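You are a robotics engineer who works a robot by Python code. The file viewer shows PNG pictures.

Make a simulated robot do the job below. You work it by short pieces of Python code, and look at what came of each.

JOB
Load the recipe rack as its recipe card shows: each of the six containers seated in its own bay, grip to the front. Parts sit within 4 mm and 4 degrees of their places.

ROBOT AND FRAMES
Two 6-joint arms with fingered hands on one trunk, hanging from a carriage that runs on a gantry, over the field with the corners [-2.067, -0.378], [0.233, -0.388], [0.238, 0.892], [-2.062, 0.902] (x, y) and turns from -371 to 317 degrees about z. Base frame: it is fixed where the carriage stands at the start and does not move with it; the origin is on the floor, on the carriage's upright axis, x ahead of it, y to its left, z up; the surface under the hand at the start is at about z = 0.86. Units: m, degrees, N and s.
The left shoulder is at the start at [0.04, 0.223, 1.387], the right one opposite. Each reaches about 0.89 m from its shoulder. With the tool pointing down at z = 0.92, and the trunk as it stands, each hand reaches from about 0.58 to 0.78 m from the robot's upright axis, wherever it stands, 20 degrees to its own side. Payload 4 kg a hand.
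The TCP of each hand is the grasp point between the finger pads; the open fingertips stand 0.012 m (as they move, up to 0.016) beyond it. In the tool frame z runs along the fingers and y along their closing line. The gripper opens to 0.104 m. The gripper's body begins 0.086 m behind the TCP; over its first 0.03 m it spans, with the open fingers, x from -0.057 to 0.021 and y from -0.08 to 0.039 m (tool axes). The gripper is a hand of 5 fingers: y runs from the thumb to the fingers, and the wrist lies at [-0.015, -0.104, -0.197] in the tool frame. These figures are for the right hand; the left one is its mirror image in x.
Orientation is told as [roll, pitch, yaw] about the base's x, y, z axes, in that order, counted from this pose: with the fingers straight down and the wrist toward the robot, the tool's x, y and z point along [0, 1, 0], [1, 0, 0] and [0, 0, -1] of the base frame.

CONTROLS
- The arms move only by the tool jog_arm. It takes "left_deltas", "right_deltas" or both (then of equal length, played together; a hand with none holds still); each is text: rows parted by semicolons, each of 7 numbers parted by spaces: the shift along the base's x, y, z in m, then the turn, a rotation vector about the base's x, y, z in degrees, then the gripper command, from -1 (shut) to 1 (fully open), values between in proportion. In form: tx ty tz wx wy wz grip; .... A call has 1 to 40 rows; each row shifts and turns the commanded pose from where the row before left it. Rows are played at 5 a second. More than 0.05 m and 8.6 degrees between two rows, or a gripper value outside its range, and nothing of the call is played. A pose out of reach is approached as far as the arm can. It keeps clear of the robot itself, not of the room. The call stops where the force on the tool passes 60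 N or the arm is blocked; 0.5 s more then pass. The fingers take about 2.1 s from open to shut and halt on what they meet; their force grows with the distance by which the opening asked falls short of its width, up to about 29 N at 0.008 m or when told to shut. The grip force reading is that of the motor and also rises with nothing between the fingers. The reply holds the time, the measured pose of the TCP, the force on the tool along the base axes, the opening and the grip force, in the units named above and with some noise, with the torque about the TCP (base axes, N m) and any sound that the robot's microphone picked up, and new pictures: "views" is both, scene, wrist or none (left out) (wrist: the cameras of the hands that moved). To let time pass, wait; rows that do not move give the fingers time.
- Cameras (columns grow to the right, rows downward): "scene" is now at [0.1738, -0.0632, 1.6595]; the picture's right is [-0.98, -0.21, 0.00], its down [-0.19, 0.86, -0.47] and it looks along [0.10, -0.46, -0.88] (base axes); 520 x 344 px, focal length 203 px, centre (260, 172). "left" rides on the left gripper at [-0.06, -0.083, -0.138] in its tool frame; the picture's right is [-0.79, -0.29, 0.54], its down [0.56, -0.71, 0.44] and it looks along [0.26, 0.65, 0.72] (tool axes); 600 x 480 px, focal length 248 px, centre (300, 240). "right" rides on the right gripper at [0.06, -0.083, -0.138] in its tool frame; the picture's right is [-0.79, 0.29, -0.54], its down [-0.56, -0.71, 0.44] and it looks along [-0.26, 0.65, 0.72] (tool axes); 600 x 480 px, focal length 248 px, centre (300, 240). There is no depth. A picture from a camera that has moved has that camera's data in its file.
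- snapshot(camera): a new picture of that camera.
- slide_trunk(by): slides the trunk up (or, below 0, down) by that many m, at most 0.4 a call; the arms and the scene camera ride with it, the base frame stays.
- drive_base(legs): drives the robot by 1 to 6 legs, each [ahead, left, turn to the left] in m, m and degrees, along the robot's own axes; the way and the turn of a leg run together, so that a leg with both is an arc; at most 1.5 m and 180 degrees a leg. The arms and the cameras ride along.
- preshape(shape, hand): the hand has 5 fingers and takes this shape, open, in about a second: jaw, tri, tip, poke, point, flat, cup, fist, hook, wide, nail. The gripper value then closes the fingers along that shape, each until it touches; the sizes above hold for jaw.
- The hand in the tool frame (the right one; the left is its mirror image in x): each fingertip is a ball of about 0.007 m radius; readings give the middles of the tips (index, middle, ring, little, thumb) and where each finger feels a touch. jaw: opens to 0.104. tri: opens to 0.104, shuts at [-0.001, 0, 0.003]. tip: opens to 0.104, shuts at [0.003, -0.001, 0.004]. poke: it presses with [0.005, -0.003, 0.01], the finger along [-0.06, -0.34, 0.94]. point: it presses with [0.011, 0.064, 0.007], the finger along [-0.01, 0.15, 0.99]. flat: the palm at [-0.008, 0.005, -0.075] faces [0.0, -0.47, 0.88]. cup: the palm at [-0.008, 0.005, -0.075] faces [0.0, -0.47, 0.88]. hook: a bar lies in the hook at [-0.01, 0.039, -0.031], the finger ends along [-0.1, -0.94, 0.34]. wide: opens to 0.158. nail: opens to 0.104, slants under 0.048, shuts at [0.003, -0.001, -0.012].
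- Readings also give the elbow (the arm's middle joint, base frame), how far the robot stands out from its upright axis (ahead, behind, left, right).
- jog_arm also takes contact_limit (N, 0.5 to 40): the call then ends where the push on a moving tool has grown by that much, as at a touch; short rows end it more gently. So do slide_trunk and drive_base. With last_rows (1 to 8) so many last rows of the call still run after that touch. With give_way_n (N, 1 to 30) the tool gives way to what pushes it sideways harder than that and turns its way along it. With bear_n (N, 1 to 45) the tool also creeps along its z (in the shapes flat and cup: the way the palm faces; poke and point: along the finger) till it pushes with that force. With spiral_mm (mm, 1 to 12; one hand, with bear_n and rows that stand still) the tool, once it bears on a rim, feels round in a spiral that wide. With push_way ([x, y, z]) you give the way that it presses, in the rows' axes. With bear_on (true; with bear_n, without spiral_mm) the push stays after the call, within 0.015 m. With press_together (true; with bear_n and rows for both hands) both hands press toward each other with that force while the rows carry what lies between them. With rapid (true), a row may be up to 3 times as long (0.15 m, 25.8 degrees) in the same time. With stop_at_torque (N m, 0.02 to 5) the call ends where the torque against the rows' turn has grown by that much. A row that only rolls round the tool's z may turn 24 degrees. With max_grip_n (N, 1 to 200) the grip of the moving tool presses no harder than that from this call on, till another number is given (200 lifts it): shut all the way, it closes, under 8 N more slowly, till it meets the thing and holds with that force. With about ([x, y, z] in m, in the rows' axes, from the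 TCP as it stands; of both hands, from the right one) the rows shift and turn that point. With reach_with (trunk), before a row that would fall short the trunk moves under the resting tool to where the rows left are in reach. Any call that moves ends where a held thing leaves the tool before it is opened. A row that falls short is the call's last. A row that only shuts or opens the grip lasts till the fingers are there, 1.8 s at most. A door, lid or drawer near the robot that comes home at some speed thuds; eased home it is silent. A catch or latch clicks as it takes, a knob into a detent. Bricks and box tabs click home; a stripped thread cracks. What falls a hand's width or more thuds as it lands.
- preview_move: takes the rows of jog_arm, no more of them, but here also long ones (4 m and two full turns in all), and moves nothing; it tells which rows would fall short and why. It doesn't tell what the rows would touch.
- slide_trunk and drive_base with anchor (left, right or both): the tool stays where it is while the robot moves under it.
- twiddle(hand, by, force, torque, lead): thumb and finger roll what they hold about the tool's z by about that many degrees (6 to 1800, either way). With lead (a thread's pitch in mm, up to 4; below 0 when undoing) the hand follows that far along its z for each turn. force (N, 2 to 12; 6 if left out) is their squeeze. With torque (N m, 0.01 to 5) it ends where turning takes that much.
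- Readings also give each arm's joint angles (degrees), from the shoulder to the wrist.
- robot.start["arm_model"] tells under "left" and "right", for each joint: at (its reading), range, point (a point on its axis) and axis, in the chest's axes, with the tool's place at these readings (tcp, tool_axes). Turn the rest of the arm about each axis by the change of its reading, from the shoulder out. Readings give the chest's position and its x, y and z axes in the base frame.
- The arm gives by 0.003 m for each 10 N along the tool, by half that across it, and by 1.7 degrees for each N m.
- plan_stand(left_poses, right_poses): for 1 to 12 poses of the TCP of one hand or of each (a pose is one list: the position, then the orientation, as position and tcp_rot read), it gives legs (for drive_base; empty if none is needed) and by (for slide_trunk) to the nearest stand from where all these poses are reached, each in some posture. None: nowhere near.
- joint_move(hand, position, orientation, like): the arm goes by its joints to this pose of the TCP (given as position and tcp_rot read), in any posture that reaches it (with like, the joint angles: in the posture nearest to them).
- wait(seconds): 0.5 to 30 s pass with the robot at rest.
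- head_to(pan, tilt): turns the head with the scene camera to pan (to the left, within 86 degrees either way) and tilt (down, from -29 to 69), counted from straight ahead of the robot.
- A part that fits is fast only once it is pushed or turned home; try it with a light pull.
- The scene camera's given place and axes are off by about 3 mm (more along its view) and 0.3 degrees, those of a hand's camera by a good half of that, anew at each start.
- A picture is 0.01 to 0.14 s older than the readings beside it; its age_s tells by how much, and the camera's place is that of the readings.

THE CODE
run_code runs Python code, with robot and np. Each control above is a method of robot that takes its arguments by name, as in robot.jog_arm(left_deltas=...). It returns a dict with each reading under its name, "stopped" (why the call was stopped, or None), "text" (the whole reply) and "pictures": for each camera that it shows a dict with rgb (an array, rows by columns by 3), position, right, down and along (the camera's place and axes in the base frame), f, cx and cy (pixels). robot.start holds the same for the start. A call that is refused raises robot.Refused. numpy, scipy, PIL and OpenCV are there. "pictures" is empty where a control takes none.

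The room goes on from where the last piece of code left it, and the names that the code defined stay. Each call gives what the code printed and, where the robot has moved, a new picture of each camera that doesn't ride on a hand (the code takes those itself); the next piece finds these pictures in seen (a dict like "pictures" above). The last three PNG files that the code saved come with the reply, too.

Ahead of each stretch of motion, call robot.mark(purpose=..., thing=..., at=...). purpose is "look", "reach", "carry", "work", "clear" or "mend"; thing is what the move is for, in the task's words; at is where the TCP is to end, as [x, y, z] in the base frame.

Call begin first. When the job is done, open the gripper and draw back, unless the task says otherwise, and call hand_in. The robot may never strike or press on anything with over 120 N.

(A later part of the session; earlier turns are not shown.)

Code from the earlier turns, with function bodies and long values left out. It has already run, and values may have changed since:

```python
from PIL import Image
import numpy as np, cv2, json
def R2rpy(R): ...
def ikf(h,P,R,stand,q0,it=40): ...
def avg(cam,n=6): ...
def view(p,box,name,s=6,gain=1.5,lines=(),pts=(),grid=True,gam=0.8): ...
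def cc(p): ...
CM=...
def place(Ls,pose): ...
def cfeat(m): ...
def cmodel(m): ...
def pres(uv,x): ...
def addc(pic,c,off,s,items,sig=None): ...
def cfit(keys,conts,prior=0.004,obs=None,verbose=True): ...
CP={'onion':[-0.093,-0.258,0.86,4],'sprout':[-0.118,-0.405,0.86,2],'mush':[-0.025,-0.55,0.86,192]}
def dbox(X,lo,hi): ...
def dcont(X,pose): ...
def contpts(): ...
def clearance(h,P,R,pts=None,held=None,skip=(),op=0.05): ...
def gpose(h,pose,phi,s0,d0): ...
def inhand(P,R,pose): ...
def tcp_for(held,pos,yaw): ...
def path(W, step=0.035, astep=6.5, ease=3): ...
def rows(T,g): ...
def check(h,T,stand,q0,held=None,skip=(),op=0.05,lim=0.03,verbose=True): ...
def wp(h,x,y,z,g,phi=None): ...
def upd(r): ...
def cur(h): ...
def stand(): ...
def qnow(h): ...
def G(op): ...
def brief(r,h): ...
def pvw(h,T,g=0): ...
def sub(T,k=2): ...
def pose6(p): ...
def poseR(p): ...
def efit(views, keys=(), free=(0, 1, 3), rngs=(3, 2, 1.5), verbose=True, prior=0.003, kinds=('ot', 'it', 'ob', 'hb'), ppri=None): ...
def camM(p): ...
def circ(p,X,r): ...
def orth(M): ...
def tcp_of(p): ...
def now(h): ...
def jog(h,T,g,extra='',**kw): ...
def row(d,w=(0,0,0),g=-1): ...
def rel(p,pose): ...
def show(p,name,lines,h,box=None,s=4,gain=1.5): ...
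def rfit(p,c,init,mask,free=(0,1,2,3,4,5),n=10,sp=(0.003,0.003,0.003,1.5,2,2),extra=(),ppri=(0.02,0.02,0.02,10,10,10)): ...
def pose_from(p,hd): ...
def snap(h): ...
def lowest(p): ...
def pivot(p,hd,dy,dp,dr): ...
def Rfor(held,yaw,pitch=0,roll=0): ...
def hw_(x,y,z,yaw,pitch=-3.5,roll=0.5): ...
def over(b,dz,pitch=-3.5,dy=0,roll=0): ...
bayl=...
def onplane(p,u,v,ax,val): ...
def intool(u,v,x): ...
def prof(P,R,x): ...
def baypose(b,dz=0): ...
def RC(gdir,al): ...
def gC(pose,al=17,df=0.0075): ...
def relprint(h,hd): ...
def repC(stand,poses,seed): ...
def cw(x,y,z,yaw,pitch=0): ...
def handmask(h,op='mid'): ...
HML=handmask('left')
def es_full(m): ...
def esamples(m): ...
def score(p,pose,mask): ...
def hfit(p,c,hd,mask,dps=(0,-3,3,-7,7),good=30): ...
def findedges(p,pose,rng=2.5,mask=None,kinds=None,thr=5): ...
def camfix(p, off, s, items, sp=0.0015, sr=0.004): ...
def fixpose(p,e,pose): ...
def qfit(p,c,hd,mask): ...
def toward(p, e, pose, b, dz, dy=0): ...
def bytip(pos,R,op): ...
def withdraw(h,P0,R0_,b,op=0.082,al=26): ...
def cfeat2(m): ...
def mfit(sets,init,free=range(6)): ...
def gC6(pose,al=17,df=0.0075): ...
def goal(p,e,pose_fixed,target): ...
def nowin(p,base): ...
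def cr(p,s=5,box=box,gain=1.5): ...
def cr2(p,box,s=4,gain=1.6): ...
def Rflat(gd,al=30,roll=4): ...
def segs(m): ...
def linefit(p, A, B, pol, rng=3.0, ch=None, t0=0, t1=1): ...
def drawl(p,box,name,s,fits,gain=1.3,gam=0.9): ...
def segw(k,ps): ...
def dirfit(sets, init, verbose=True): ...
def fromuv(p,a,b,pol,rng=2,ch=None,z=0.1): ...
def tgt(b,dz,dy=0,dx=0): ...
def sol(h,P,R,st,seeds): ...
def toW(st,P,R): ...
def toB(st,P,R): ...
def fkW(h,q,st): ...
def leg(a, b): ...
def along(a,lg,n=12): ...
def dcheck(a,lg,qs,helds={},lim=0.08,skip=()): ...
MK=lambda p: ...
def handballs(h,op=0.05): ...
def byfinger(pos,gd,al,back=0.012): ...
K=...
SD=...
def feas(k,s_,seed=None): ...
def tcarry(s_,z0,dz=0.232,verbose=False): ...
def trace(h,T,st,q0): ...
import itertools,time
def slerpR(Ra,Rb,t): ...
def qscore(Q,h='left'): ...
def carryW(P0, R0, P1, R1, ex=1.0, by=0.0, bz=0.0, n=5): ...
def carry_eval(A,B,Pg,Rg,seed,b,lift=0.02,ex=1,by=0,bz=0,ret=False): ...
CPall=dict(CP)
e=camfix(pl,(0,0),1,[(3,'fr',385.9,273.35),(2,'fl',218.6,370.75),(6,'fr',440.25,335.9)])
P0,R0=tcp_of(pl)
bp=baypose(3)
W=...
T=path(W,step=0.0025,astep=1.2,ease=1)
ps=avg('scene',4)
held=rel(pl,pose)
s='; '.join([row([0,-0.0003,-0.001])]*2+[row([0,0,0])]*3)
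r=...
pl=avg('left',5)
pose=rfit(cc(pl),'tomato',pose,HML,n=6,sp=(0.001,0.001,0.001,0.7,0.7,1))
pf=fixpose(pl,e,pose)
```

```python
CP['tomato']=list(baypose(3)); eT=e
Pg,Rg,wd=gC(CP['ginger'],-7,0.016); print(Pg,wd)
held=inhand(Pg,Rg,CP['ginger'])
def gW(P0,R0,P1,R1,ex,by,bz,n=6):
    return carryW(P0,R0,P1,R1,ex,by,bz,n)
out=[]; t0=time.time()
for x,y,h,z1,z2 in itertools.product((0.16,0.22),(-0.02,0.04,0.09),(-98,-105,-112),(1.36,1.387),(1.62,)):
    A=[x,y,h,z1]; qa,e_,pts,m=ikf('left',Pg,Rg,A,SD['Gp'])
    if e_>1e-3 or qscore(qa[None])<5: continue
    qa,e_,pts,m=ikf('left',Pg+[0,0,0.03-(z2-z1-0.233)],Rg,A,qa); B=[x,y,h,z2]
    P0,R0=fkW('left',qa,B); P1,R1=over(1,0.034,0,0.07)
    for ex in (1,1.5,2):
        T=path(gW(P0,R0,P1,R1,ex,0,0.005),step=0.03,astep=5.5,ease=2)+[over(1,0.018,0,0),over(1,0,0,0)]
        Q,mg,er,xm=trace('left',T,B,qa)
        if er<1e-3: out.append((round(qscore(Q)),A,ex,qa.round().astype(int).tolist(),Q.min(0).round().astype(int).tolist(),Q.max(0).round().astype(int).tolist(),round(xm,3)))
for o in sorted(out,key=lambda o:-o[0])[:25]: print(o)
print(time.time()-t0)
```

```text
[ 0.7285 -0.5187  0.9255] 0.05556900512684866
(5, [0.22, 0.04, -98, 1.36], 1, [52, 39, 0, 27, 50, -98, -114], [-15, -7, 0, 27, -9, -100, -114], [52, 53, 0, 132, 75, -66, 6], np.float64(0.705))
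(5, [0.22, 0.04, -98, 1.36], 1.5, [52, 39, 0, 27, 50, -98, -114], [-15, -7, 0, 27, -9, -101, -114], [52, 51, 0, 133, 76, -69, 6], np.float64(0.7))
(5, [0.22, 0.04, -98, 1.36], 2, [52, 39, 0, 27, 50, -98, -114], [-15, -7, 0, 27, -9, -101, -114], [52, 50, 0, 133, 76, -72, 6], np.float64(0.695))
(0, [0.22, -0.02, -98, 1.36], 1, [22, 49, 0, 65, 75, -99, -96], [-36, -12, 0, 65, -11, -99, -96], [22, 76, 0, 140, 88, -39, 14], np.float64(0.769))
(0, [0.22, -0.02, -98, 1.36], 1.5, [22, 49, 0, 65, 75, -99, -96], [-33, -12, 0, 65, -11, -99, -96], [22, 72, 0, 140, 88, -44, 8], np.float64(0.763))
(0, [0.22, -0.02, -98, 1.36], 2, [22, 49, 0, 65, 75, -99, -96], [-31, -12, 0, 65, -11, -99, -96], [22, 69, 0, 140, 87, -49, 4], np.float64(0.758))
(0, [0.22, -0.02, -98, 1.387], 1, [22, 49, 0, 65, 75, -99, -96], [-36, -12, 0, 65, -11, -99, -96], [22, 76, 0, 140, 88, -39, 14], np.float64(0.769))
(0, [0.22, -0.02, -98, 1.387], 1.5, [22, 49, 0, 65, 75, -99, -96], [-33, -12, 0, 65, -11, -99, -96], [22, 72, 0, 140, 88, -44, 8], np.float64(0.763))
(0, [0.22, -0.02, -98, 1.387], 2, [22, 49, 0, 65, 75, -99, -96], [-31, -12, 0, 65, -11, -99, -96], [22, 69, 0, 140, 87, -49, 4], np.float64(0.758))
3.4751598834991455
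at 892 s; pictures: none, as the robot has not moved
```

```python
K['Gp']=(Pg,Rg); K['G1']=over(1,0.02,0,0.0); K['G1h']=over(1,0.034,0,0.07); SD['G1h']=SD['G1']
o1=[];o2=[]
for x,y,h,z in itertools.product((0.16,0.19,0.22),(-0.06,-0.03,0.0,0.03,0.06),(-92,-98,-104,-110),(1.33,1.36,1.39)):
    q,e_,pts,m=ikf('left',Pg,Rg,[x,y,h,z],SD['Gp'],it=15)
    if e_<1e-3: o1.append((round(qscore(q[None])),x,y,h,z,q.round().astype(int).tolist(),round(float(pts[:5,0].max()),3)))
for o in sorted(o1,reverse=True)[:30]: print(o)
for x,y,h in itertools.product((0.16,0.19,0.22),(0.06,0.1,0.14,0.18,0.22),(-92,-98,-104,-110)):
    Q=[]
    for k in ('G1','G1h'):
        q,e_,pts,m=ikf('left',*K[k],[x,y,h,1.62],SD['G1'],it=15); Q.append(q)
        if e_>1e-3: break
    else: o2.append((round(qscore(np.array(Q))),x,y,h,np.round(Q).astype(int).tolist()))
print()
for o in sorted(o2,reverse=True)[:25]: print(o)
```

```text
(26, 0.22, -0.03, -104, 1.39, [5, 59, 0, 68, 89, -86, -97], 0.736)
(25, 0.22, 0.03, -110, 1.39, [16, 57, 0, 49, 84, -90, -104], 0.707)
(25, 0.19, -0.03, -104, 1.39, [11, 58, 0, 58, 86, -90, -103], 0.71)
(24, 0.22, -0.06, -98, 1.33, [7, 61, 0, 81, 90, -91, -88], 0.753)
(23, 0.22, 0.03, -110, 1.36, [11, 62, 0, 57, 90, -89, -99], 0.722)
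(23, 0.22, 0.0, -104, 1.39, [18, 53, 0, 57, 79, -92, -101], 0.713)
(23, 0.22, -0.06, -98, 1.39, [10, 53, 0, 72, 81, -92, -95], 0.731)
(23, 0.22, -0.06, -98, 1.36, [8, 57, 0, 77, 86, -92, -91], 0.743)
(23, 0.19, 0.0, -110, 1.39, [8, 62, 0, 50, 92, -88, -107], 0.704)
(23, 0.16, -0.06, -104, 1.39, [4, 62, 0, 57, 93, -88, -107], 0.703)
(22, 0.22, 0.0, -104, 1.36, [15, 57, 0, 63, 84, -93, -96], 0.725)
(22, 0.22, 0.0, -104, 1.33, [13, 61, 0, 68, 88, -93, -92], 0.736)
(22, 0.19, -0.03, -104, 1.36, [7, 63, 0, 64, 92, -89, -99], 0.723)
(21, 0.22, 0.0, -110, 1.39, [0, 64, 0, 61, 97, -82, -100], 0.734)
(21, 0.22, -0.03, -104, 1.36, [2, 64, 0, 72, 94, -85, -93], 0.748)
(21, 0.19, 0.03, -110, 1.36, [21, 60, 0, 43, 82, -94, -108], 0.689)
(21, 0.19, 0.03, -110, 1.33, [16, 64, 0, 51, 89, -94, -103], 0.703)
(21, 0.19, -0.06, -98, 1.39, [15, 53, 0, 63, 80, -94, -101], 0.709)
(21, 0.19, -0.06, -98, 1.36, [12, 56, 0, 69, 84, -94, -97], 0.72)
(21, 0.19, -0.06, -104, 1.39, [-3, 64, 0, 67, 97, -82, -101], 0.731)
(21, 0.16, 0.0, -110, 1.36, [14, 64, 0, 43, 89, -93, -111], 0.683)
(21, 0.16, -0.03, -104, 1.39, [21, 56, 0, 45, 79, -94, -112], 0.679)
(21, 0.16, -0.03, -104, 1.36, [15, 61, 0, 53, 86, -94, -106], 0.693)
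(20, 0.22, 0.03, -104, 1.39, [33, 47, 0, 41, 67, -95, -108], 0.686)
(20, 0.19, 0.0, -104, 1.39, [26, 52, 0, 44, 74, -95, -109], 0.684)
(20, 0.19, -0.06, -98, 1.33, [11, 61, 0, 73, 89, -95, -94], 0.731)
(20, 0.16, -0.03, -104, 1.33, [11, 65, 0, 59, 92, -94, -102], 0.705)
(19, 0.22, 0.06, -110, 1.36, [30, 55, 0, 40, 74, -96, -107], 0.689)
(19, 0.22, -0.03, -98, 1.39, [20, 47, 0, 62, 73, -96, -99], 0.712)
(19, 0.22, -0.06, -104, 1.39, [-7, 66, 0, 75, 99, -78, -95], 0.756)

(32, 0.16, 0.22, -104, [[16, 20, 0, 90, 13, -77, 14], [3, 23, 0, 108, 14, -82, 20]])
(31, 0.22, 0.22, -110, [[11, 20, 0, 96, 9, -79, 21], [0, 21, 0, 113, 9, -84, 27]])
(31, 0.19, 0.22, -110, [[9, 25, 0, 96, 14, -77, 22], [-4, 29, 0, 113, 15, -81, 30]])
(31, 0.16, 0.22, -110, [[7, 30, 0, 96, 19, -75, 23], [-7, 37, 0, 113, 21, -76, 34]])
(28, 0.19, 0.18, -104, [[10, 16, 0, 100, 8, -80, 16], [-1, 17, 0, 116, 8, -85, 20]])
(28, 0.16, 0.18, -104, [[8, 21, 0, 100, 13, -79, 17], [-4, 25, 0, 116, 14, -82, 24]])
(27, 0.19, 0.22, -104, [[17, 15, 0, 90, 8, -78, 14], [5, 17, 0, 108, 8, -84, 18]])
(24, 0.22, 0.18, -110, [[4, 20, 0, 105, 9, -81, 24], [-7, 21, 0, 120, 8, -85, 29]])
(24, 0.19, 0.18, -110, [[2, 27, 0, 105, 14, -78, 26], [-11, 31, 0, 120, 14, -80, 34]])
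(24, 0.16, 0.18, -110, [[-1, 33, 0, 105, 20, -75, 29], [-16, 40, 0, 120, 20, -74, 41]])
(24, 0.16, 0.14, -98, [[9, 12, 0, 103, 7, -82, 10], [-2, 14, 0, 118, 8, -86, 14]])
(23, 0.16, 0.22, -98, [[23, 11, 0, 84, 7, -77, 7], [11, 12, 0, 102, 8, -84, 10]])
(23, 0.16, 0.18, -98, [[16, 11, 0, 94, 7, -80, 8], [4, 13, 0, 111, 8, -85, 12]])
(22, 0.22, 0.22, -104, [[18, 10, 0, 90, 3, -79, 13], [7, 10, 0, 107, 3, -85, 16]])
(22, 0.22, 0.18, -104, [[11, 10, 0, 99, 3, -81, 15], [1, 10, 0, 115, 2, -87, 17]])
(21, 0.22, 0.14, -104, [[5, 10, 0, 107, 2, -83, 16], [-5, 9, 0, 122, 0, -87, 17]])
(21, 0.19, 0.14, -104, [[3, 16, 0, 108, 8, -82, 18], [-8, 18, 0, 123, 7, -85, 22]])
(21, 0.16, 0.14, -104, [[1, 23, 0, 108, 13, -80, 20], [-12, 27, 0, 123, 14, -81, 28]])
(19, 0.16, 0.1, -98, [[2, 13, 0, 111, 8, -83, 12], [-9, 15, 0, 125, 8, -86, 16]])
(18, 0.22, 0.14, -110, [[-3, 21, 0, 113, 8, -82, 27], [-14, 21, 0, 126, 6, -84, 31]])
(18, 0.19, 0.22, -98, [[23, 6, 0, 84, 2, -77, 7], [12, 7, 0, 102, 2, -85, 9]])
(18, 0.19, 0.18, -98, [[16, 6, 0, 94, 2, -80, 8], [6, 6, 0, 110, 2, -86, 9]])
(18, 0.19, 0.14, -98, [[10, 6, 0, 102, 2, -83, 9], [-1, 6, 0, 118, 1, -87, 10]])
(18, 0.19, 0.1, -98, [[3, 6, 0, 110, 2, -84, 9], [-7, 6, 0, 125, 1, -88, 10]])
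(17, 0.19, 0.14, -110, [[-6, 28, 0, 113, 14, -79, 30], [-19, 32, 0, 127, 12, -79, 38]])
at 892 s; pictures: none, as the robot has not moved
```

```python
A=[0.218,-0.01,-103,1.39]
qa,e_,pts,m=ikf('left',Pg+[0,0,0.02],Rg,A,SD['Gp']); print(qa.round())
for B in ([0.20,0.16,-103,1.62],[0.19,0.18,-103,1.62],[0.21,0.14,-103,1.62],[0.18,0.15,-99,1.62],[0.2,0.2,-105,1.62]):
    P0,R0=fkW('left',qa,B); P1,R1=over(1,0.034,0,0.07)
    for ex in (1,1.5,2):
        T=path(gW(P0,R0,P1,R1,ex,0,0.01),step=0.03,astep=5.5,ease=2)+[over(1,0.018,0,0),over(1,0,0,0)]
        Q,mg,er,xm=trace('left',T,B,qa); print(B,ex,round(qscore(Q)),'%.4f'%er,Q.min(0).round(),Q.max(0).round(),round(xm,3),np.abs(np.diff(Q[:-2],axis=0)).max().round())
st=stand(); qL=np.array(qnow('left')); P,R=tcp_of(pl)
Ppre=Pg+[-0.028,0.012,0.062]; qpre,e_,pts,m=ikf('left',Ppre,Rg,A,SD['Gp']); print('qpre',qpre.round())
P1,R1=fkW('left',qpre,st); print(P1,R2rpy(R1))
Pu=P+[0,0.001,0.036]
for ex in (0.5,0.65,0.8):
    W=[(P,R),(P+[0,0,0.02],R)]+[(Pu+(P1-Pu)*t+np.array([0,0.02,0.01])*4*t*(1-t),slerpR(R,R1,t**ex)) for t in (0.04,0.2,0.4,0.6,0.8,1.0)]
    T=path(W,step=0.03,astep=6,ease=3); Q=check('left',T,st,qL,op=0.072,lim=0.04); print(ex,qscore(Q))
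```

```text
[ 15.  56.   0.  64.  83. -93. -97.]
[0.2, 0.16, -103, 1.62] 1 20 0.0001 [-15.  12.   0.  64.   4. -93. -97.] [ 15.  65.   0. 119.  90. -55.  18.] 0.713 10.0
[0.2, 0.16, -103, 1.62] 1.5 22 0.0001 [-11.  12.   0.  64.   4. -93. -97.] [ 15.  62.   0. 119.  88. -62.  18.] 0.706 10.0
[0.2, 0.16, -103, 1.62] 2 22 0.0001 [ -9.  12.   0.  64.   4. -93. -97.] [ 15.  59.   0. 119.  87. -66.  18.] 0.706 10.0
[0.19, 0.18, -103, 1.62] 1 21 0.0001 [-11.  13.   0.  64.   6. -93. -97.] [ 15.  64.   0. 116.  89. -58.  18.] 0.7 10.0
[0.19, 0.18, -103, 1.62] 1.5 22 0.0001 [ -8.  13.   0.  64.   6. -93. -97.] [ 15.  60.   0. 116.  87. -64.  18.] 0.696 10.0
[0.19, 0.18, -103, 1.62] 2 22 0.0001 [ -6.  13.   0.  64.   6. -93. -97.] [ 15.  58.   0. 116.  86. -68.  18.] 0.696 10.0
[0.21, 0.14, -103, 1.62] 1 18 0.0001 [-18.  10.   0.  64.   2. -93. -97.] [ 15.  67.   0. 122.  91. -52.  17.] 0.73 11.0
[0.21, 0.14, -103, 1.62] 1.5 21 0.0001 [-15.  10.   0.  64.   2. -93. -97.] [ 15.  64.   0. 122.  89. -59.  17.] 0.718 10.0
[0.21, 0.14, -103, 1.62] 2 22 0.0001 [-12.  10.   0.  64.   2. -93. -97.] [ 15.  61.   0. 122.  88. -63.  17.] 0.716 10.0
[0.18, 0.15, -99, 1.62] 1 21 0.0001 [-12.   9.   0.  64.   4. -93. -97.] [ 15.  64.   0. 118.  90. -59.  13.] 0.71 10.0
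[0.18, 0.15, -99, 1.62] 1.5 21 0.0001 [ -9.   9.   0.  64.   4. -93. -97.] [ 15.  60.   0. 118.  88. -65.  13.] 0.707 10.0
[0.18, 0.15, -99, 1.62] 2 21 0.0001 [ -6.   9.   0.  64.   4. -93. -97.] [ 15.  58.   0. 118.  87. -69.  13.] 0.707 10.0
[0.2, 0.2, -105, 1.62] 1 22 0.0001 [-10.  15.   0.  64.   7. -93. -97.] [ 15.  63.   0. 114.  89. -59.  20.] 0.699 9.0
[0.2, 0.2, -105, 1.62] 1.5 22 0.0001 [ -6.  15.   0.  64.   7. -93. -97.] [ 15.  59.   0. 114.  87. -65.  20.] 0.694 10.0
[0.2, 0.2, -105, 1.62] 2 22 0.0001 [ -4.  15.   0.  64.   7. -93. -97.] [ 15.  57.   0. 114.  86. -69.  20.] 0.694 10.0
qpre [  3.  65.   0.  80.  94. -87. -86.]
[ 0.4398 -0.3351  1.2112] [  0.0005   7.0001 176.6641]
n 20 margin 28 err 0.0001 qmin [ -9.   8.   0.  80. -14. -87. -86.] qmax [  4.  70.   0. 112.  97. -59.  21.] maxstep 10.0 
    {('hand', 'tomato'): (-0.007, 0)}
0.5 15.386197683762276
n 20 margin 28 err 0.0001 qmin [-14.   8.   0.  80. -14. -87. -86.] qmax [  4.  73.   0. 114.  98. -51.  21.] maxstep 11.0 
    {('hand', 'tomato'): (-0.007, 0)}
0.65 12.197540835679547
n 20 margin 28 err 0.0001 qmin [-20.   8.   0.  80. -14. -87. -86.] qmax [  4.  76.   0. 115. 100. -44.  21.] maxstep 12.0 
    {('hand', 'tomato'): (-0.007, 0)}
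0.8 8.511454797553398
at 892 s; pictures: none, as the robot has not moved
```

```python
Pu=P+[0,0.002,0.042]
W=[(P,R),(P+[0,0.0005,0.022],R)]+[(Pu+(P1-Pu)*t+np.array([0,0.02,0.005])*4*t*(1-t),slerpR(R,R1,t**0.52)) for t in (0.02,0.2,0.4,0.6,0.8,1.0)]
T=path(W,step=0.028,astep=5.5,ease=3); Q=check('left',T,st,qL,op=0.072,lim=0.04); print(qscore(Q))
print([round(float(clearance('left',p_,r_,None,None,(),0.072)[('hand','tomato')]),3) for p_,r_ in T])
pvw('left',T,G(0.072))
robot.mark(purpose='clear',thing='dried tomato container',at=[float(x) for x in T[-1][0].round(3)])
g=np.r_[[G(0.069)]*5,[G(0.072)]*(len(T)-6)]
r=jog('left',T,g)
ps=avg('scene',6); view(cc(ps),(70,170,230,290),'c.png',9,1.6,place(cmodel(CM),baypose(3)))
pl=avg('left',6); Image.fromarray(cr2(pl,(0,0,600,480),2,1.4)).save('a.png')
```

```text
n 22 margin 28 err 0.0001 qmin [-10.   8.   0.  80. -14. -87. -86.] qmax [  4.  70.   0. 113.  97. -58.  21.] maxstep 9.0 
    {('hand', 'tomato'): (-0.007, 0)}
15.431483736899139
[-0.007, -0.006, 0.002, 0.016, 0.023, 0.027, 0.031, 0.035, 0.034, 0.034, 0.034, 0.035, 0.04, 0.046, 0.054, 0.064, 0.077, 0.092, 0.108, 0.125, 0.138, 0.147, 0.152]
  PV: every row is in reach
stopped None | t 901.9 {'position': [0.4396, -0.3344, 1.2102], 'tcp_rot': [0.0, 6.8, 176.4], 'contact_force': [0.0, -0.6, -0.1], 'wrist_torque': [0.0, 0.03, 0.02], 'opening': 0.0723, 'grip_force': 0.1, 'shape': 'jaw', 'fingertips': [[-0.009, 0.0439, 0.0051], [0.0096, 0.0427, 0.0043], [0.0302, 0.0431, -0.0001], [0.0517, 0.0426, -0.0132], [-0.0002, -0.0431, 0.0035]], 'joint angles': [3.5, 64.6, 0.0, 79.9, 94.6, -86.9, -86.2], "joints allow a turn about the tool's z of": [30.0, -30.0]}
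["left joints allow a turn about the tool's z of: [30.0, -30.0]"]
  at [ 0.4388 -0.3348  1.2119] [  0.0336   6.8053 176.4261] off [-0.001   0.0003  0.0007] [-0.021   0.1965 -0.2419]
at 911 s; pictures: scene, c.png, a.png
```

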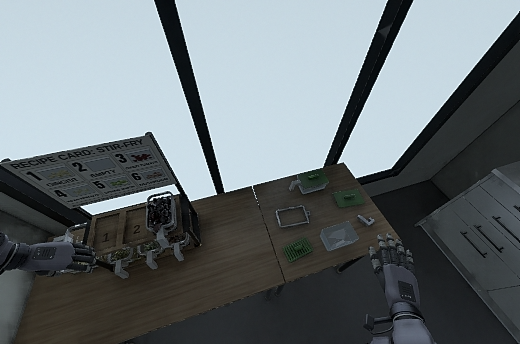

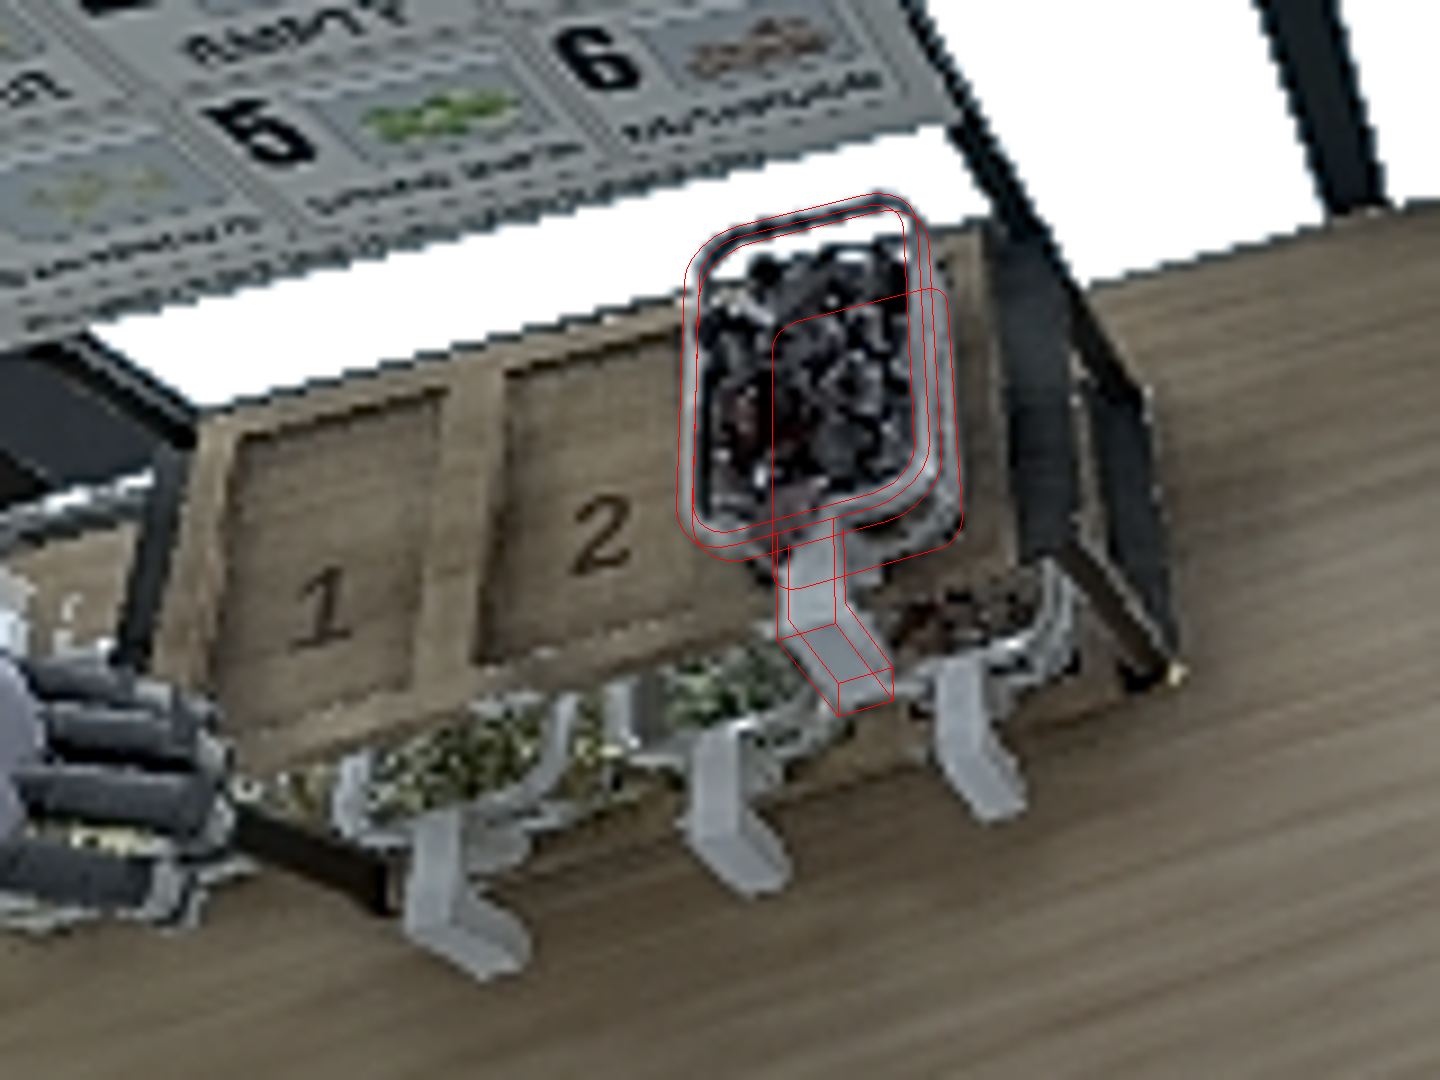

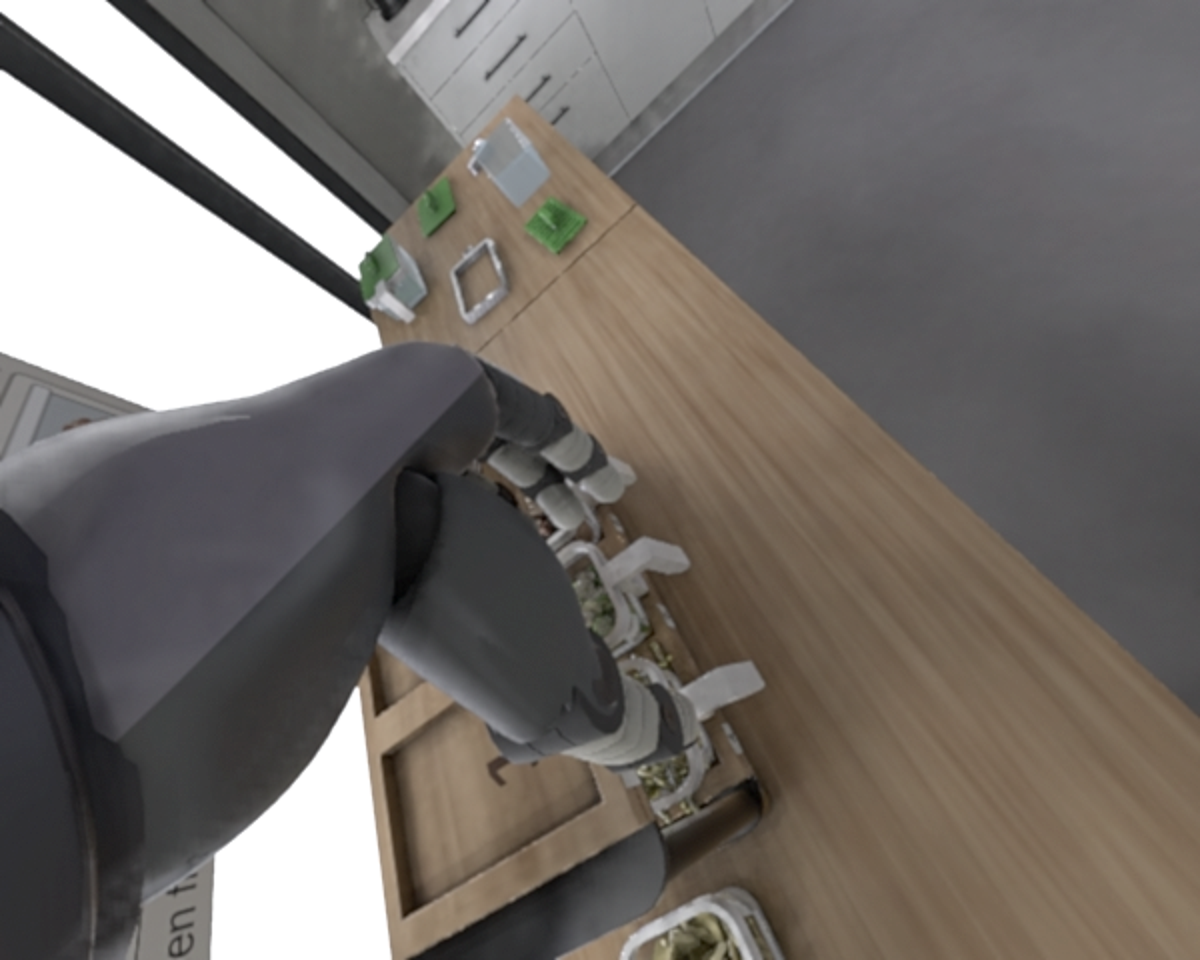

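```python
st=stand(); A=[0.216,-0.012,-103,st[3]]; lg=leg(st,A); print(st,lg)
dcheck(st,lg,{'left':qnow('left'),'right':qnow('right')},lim=0.1)
for z in (1.55,1.5,1.45,1.39):
    S=A[:3]+[z]
    for h_ in ('left','right'):
        P_,R_=fkW(h_,qnow(h_),S); _,_,pts,_=ikf(h_,P_,R_,S,qnow(h_)); cl=clearance(h_,P_,R_,pts,None,(),0.072); print(z,h_,P_.round(3),sorted([(round(float(v),3),k) for k,v in cl.items()])[:4])
```

```text
[-0.0019, 0.1982, -107.53620836517861, 1.6137] [0.14543787094378902, 0.26563164607601314, 4.536208365178609]
  drive left {('hand', 'upboard'): (0.092, 5), ('hand', 'postLb'): (0.086, 8), ('hand', 'card'): (0.085, 8), ('wrist', 'wall'): (0.04, 11), ('fore', 'wall'): (0.042, 11), ('elbow', 'wall'): (0.077, 11), ('hand', 'wall'): (0.086, 11), ('upper', 'wall'): (0.098, 11), ('cam', 'wall'): (0.091, 11)}
  drive right {}
  base path x max 0.216
1.55 left [ 0.698 -0.508  1.147] [(0.04, ('wrist', 'wall')), (0.042, ('fore', 'wall')), (0.077, ('elbow', 'wall')), (0.086, ('hand', 'wall'))]
1.55 right [-0.207 -0.296  1.181] [(0.306, ('cam', 'upboard')), (0.312, ('hand', 'greenbox')), (0.314, ('cam', 'tomato')), (0.323, ('cam', 'postR'))]
1.5 left [ 0.698 -0.508  1.097] [(0.04, ('wrist', 'wall')), (0.042, ('fore', 'wall')), (0.077, ('elbow', 'wall')), (0.086, ('hand', 'wall'))]
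1.5 right [-0.207 -0.296  1.131] [(0.271, ('hand', 'greenbox')), (0.283, ('hand', 'parts')), (0.284, ('cam', 'upboard')), (0.299, ('cam', 'postR'))]
1.45 left [ 0.698 -0.508  1.047] [(0.04, ('wrist', 'wall')), (0.042, ('fore', 'wall')), (0.077, ('elbow', 'wall')), (0.086, ('hand', 'wall'))]
1.45 right [-0.207 -0.296  1.081] [(0.233, ('hand', 'greenbox')), (0.233, ('hand', 'parts')), (0.27, ('cam', 'upboard')), (0.272, ('hand', 'table'))]
1.39 left [ 0.698 -0.508  0.987] [(0.038, ('hand', 'ginger')), (0.04, ('wrist', 'wall')), (0.042, ('fore', 'wall')), (0.061, ('hand', 'empty'))]
1.39 right [-0.207 -0.296  1.021] [(0.173, ('hand', 'parts')), (0.195, ('hand', 'greenbox')), (0.212, ('hand', 'table')), (0.22, ('wrist', 'parts'))]
at 911 s; pictures: none, as the robot has not moved
```

```python
robot.mark(purpose='reach',thing='ginger container',at=[float(x) for x in Pg.round(4)])
r=upd(robot.drive_base(legs=[lg])); brief(r,'left'); st=stand(); print(st)
S=st[:3]+[1.39]; P_,R_=fkW('left',qnow('left'),S); _,_,pts,_=ikf('left',P_,R_,S,qnow('left')); cl=clearance('left',P_,R_,pts,None,(),0.072); print(sorted([(round(float(v),3),k) for k,v in cl.items()])[:4])
if min(cl.values())>0.022 and r['stopped'] is None:
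    r=upd(robot.slide_trunk(by=1.39-st[3])); brief(r,'left'); print(stand())
pl=avg('left',8); pc=cc(pl)
pose=rfit(pc,'ginger',CP['ginger'],HML,free=(0,1,3))
show(pl,'a.png',place(cmodel(CM),pose)+place(cmodel(CM),CP['empty'])+place(cmodel(CM),baypose(4)),'left',box=(150,130,550,480),s=4)
Image.fromarray(cr2(pl,(0,0,600,480),2,1.5)).save('b.png')
ps=avg('scene',6); Image.fromarray(cr2(ps,(0,80,320,344),4,1.4)).save('c.png')
```

```text
stopped None | t 913.3 {'position': [0.6895, -0.5128, 1.2092], 'tcp_rot': [-0.1, 6.7, -179.6], 'contact_force': [0.7, -0.8, -0.9], 'wrist_torque': [-0.02, -0.02, -0.03], 'opening': 0.0723, 'grip_force': 0.0, 'shape': 'jaw', 'fingertips': [[-0.009, 0.0439, 0.0051], [0.0096, 0.0427, 0.0043], [0.0302, 0.0431, -0.0001], [0.0517, 0.0426, -0.0132], [-0.0002, -0.0431, 0.0035]], 'joint angles': [3.2, 64.8, 0.0, 80.0, 94.8, -86.6, -86.2]}
[0.2111, -0.0116, -103.47344830904348, 1.6132]
[(0.037, ('hand', 'ginger')), (0.048, ('wrist', 'wall')), (0.051, ('fore', 'wall')), (0.059, ('hand', 'empty'))]
stopped None | t 917.2 {'position': [0.6908, -0.5119, 0.9881], 'tcp_rot': [-0.1, 6.7, -179.6], 'contact_force': [-0.2, 0.3, 0.6], 'wrist_torque': [0.03, 0.04, -0.01], 'opening': 0.0723, 'grip_force': 0.0, 'shape': 'jaw', 'fingertips': [[-0.009, 0.0439, 0.0051], [0.0096, 0.0427, 0.0043], [0.0302, 0.0431, -0.0001], [0.0517, 0.0426, -0.0132], [-0.0002, -0.0431, 0.0035]], 'joint angles': [3.2, 64.7, 0.0, 79.9, 94.6, -86.6, -86.3]}
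[0.2128, -0.0139, -103.46787641680642, 1.3917]
  fit ginger [ 0.6313 -0.5208  0.86    0.7914  0.      0.    ] score 34
at 928 s; pictures: scene, a.png, b.png, c.png
```

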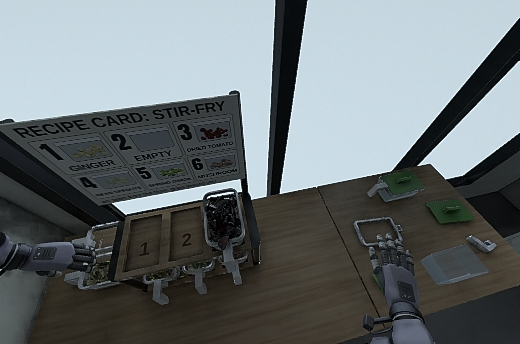

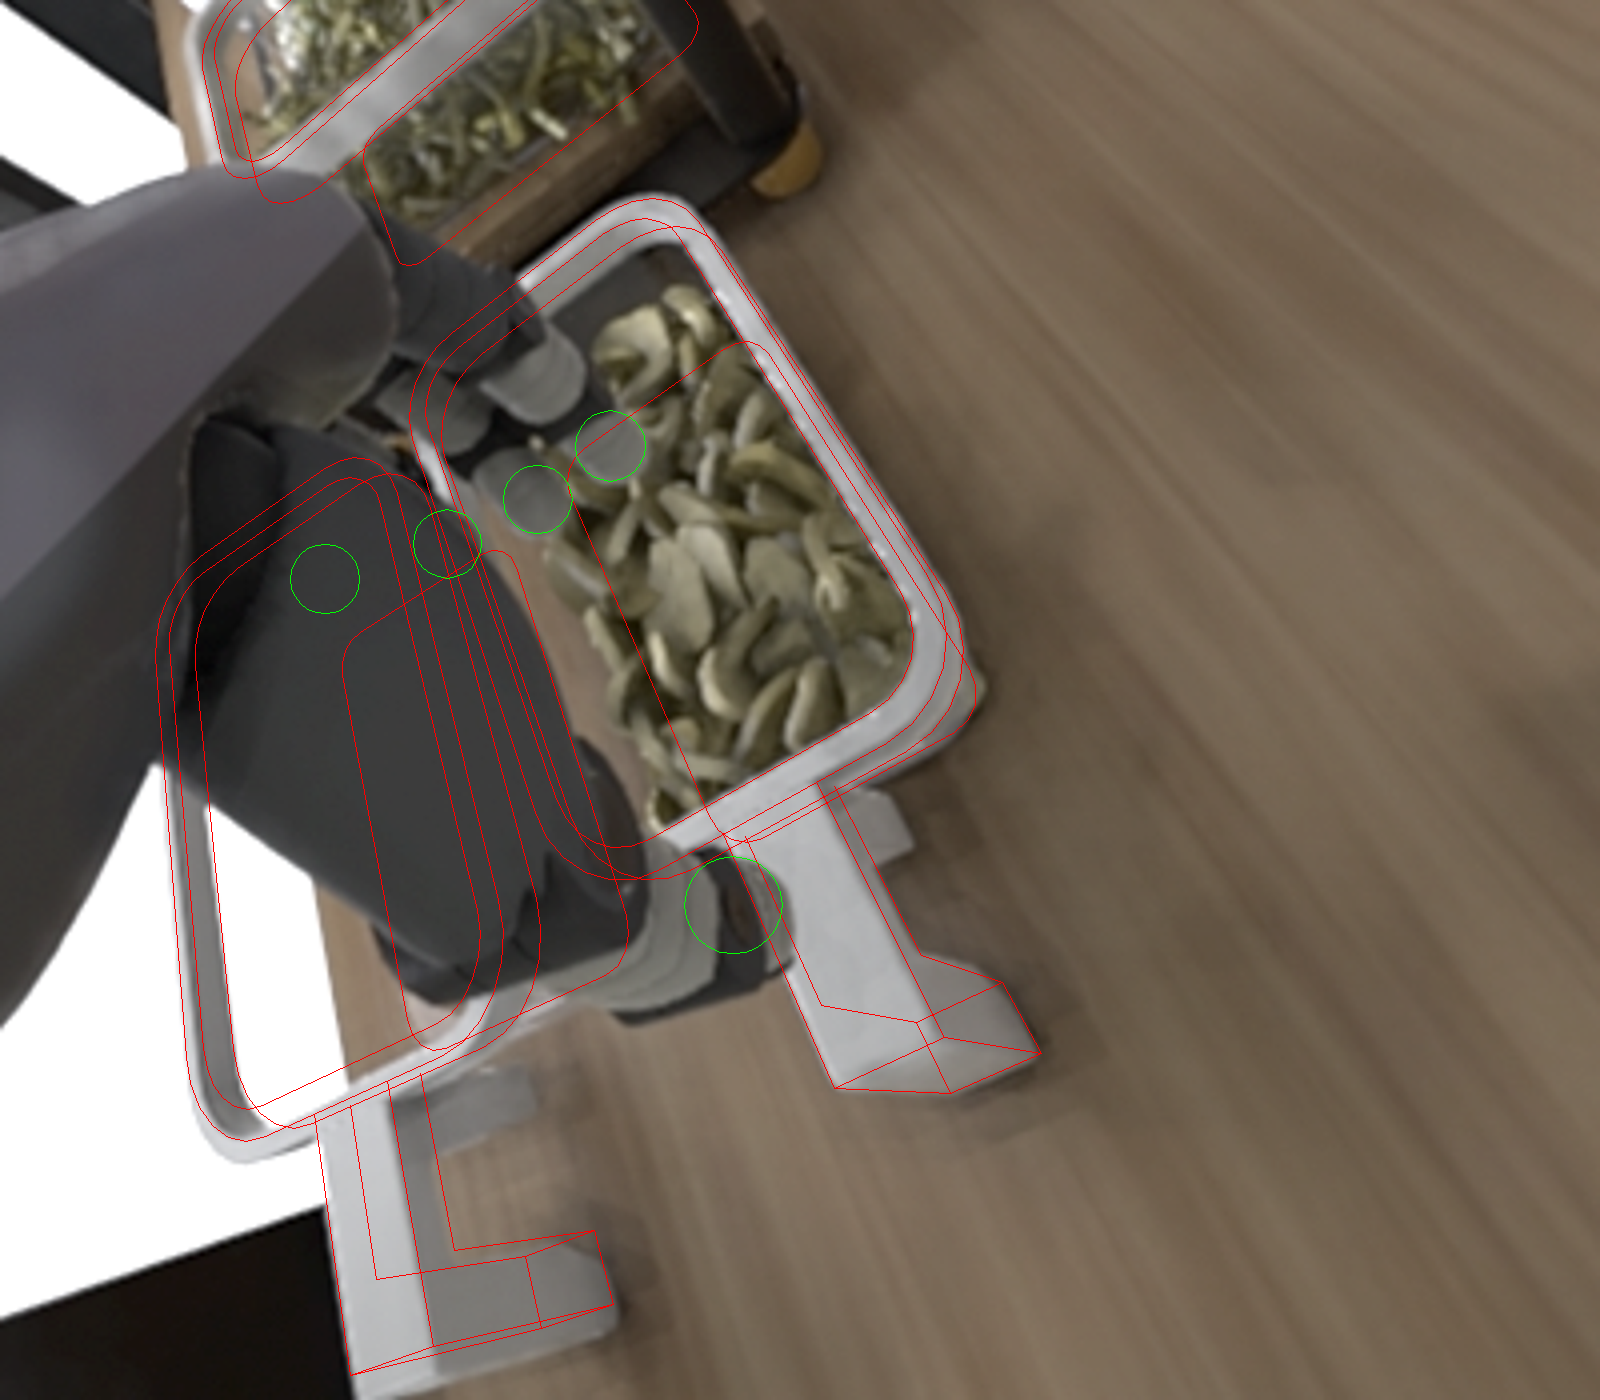

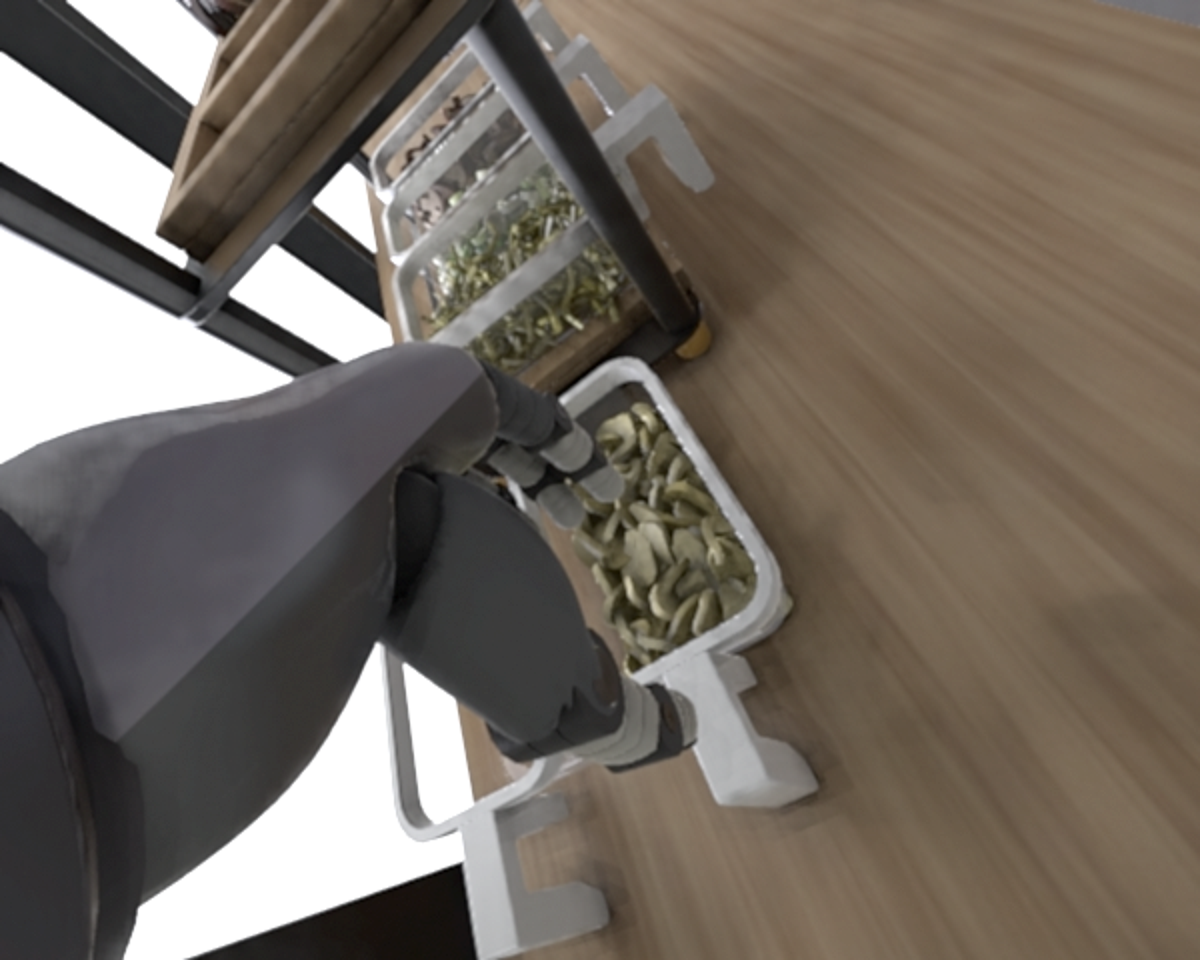

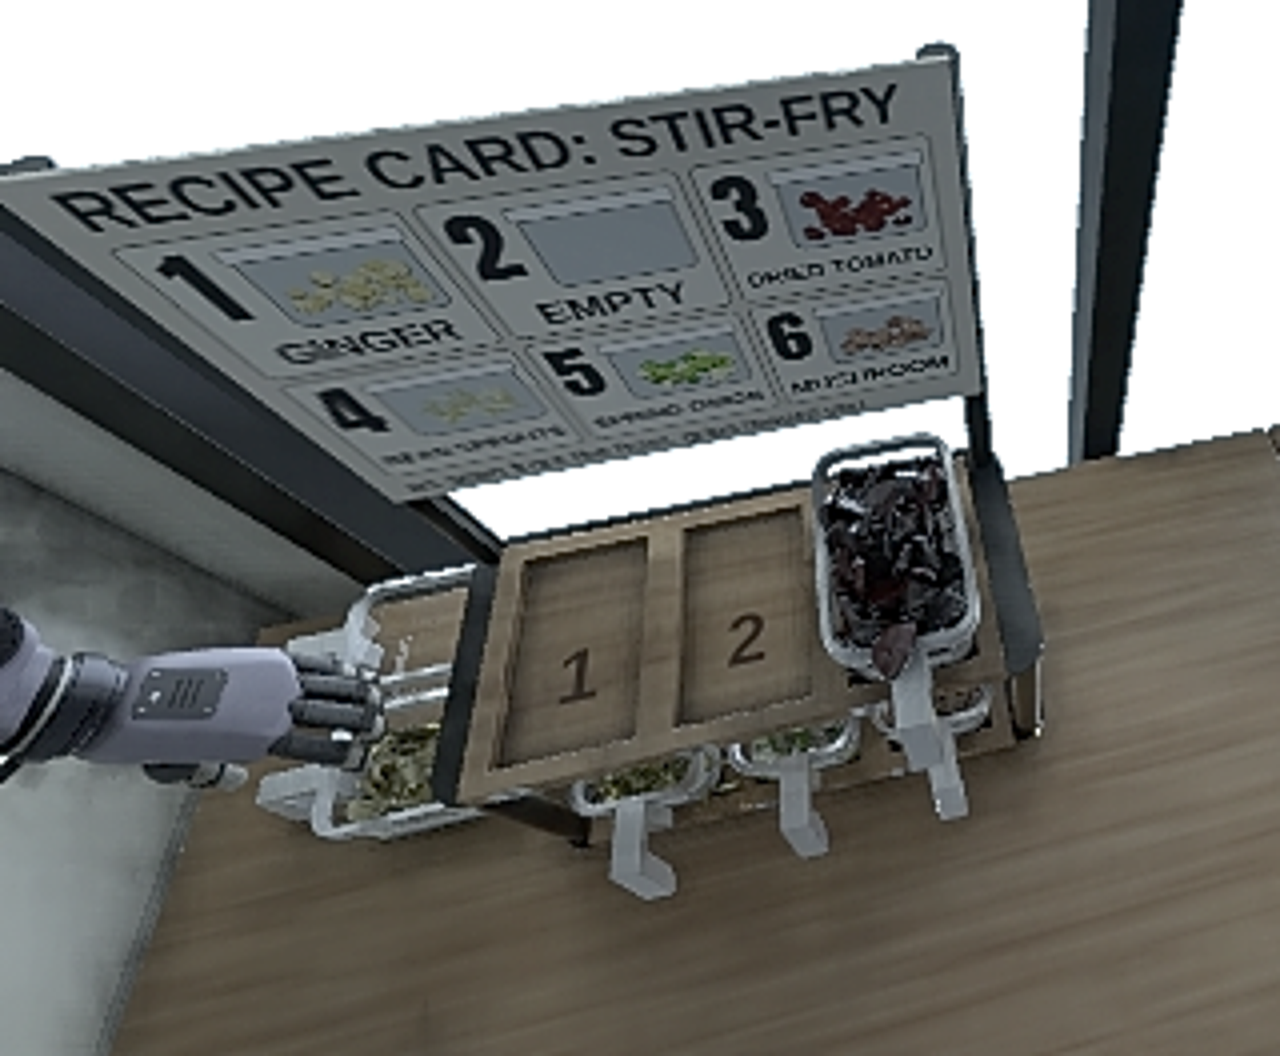

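```python
ps2=avg('scene',10); psc=cc(ps2)
view(psc,(190,180,270,290),'a.png',12,2.2,[])
view(psc,(190,180,270,290),'b.png',12,2.2,place(cmodel(CM),baypose(3)))
Image.fromarray(cr2(pl,(60,0,180,60),10,1.6)).save('c.png')
print(psc['position'])
```

```text
[ 0.1573 -0.2385  1.6779]
at 938 s; pictures: a.png, b.png, c.png
```

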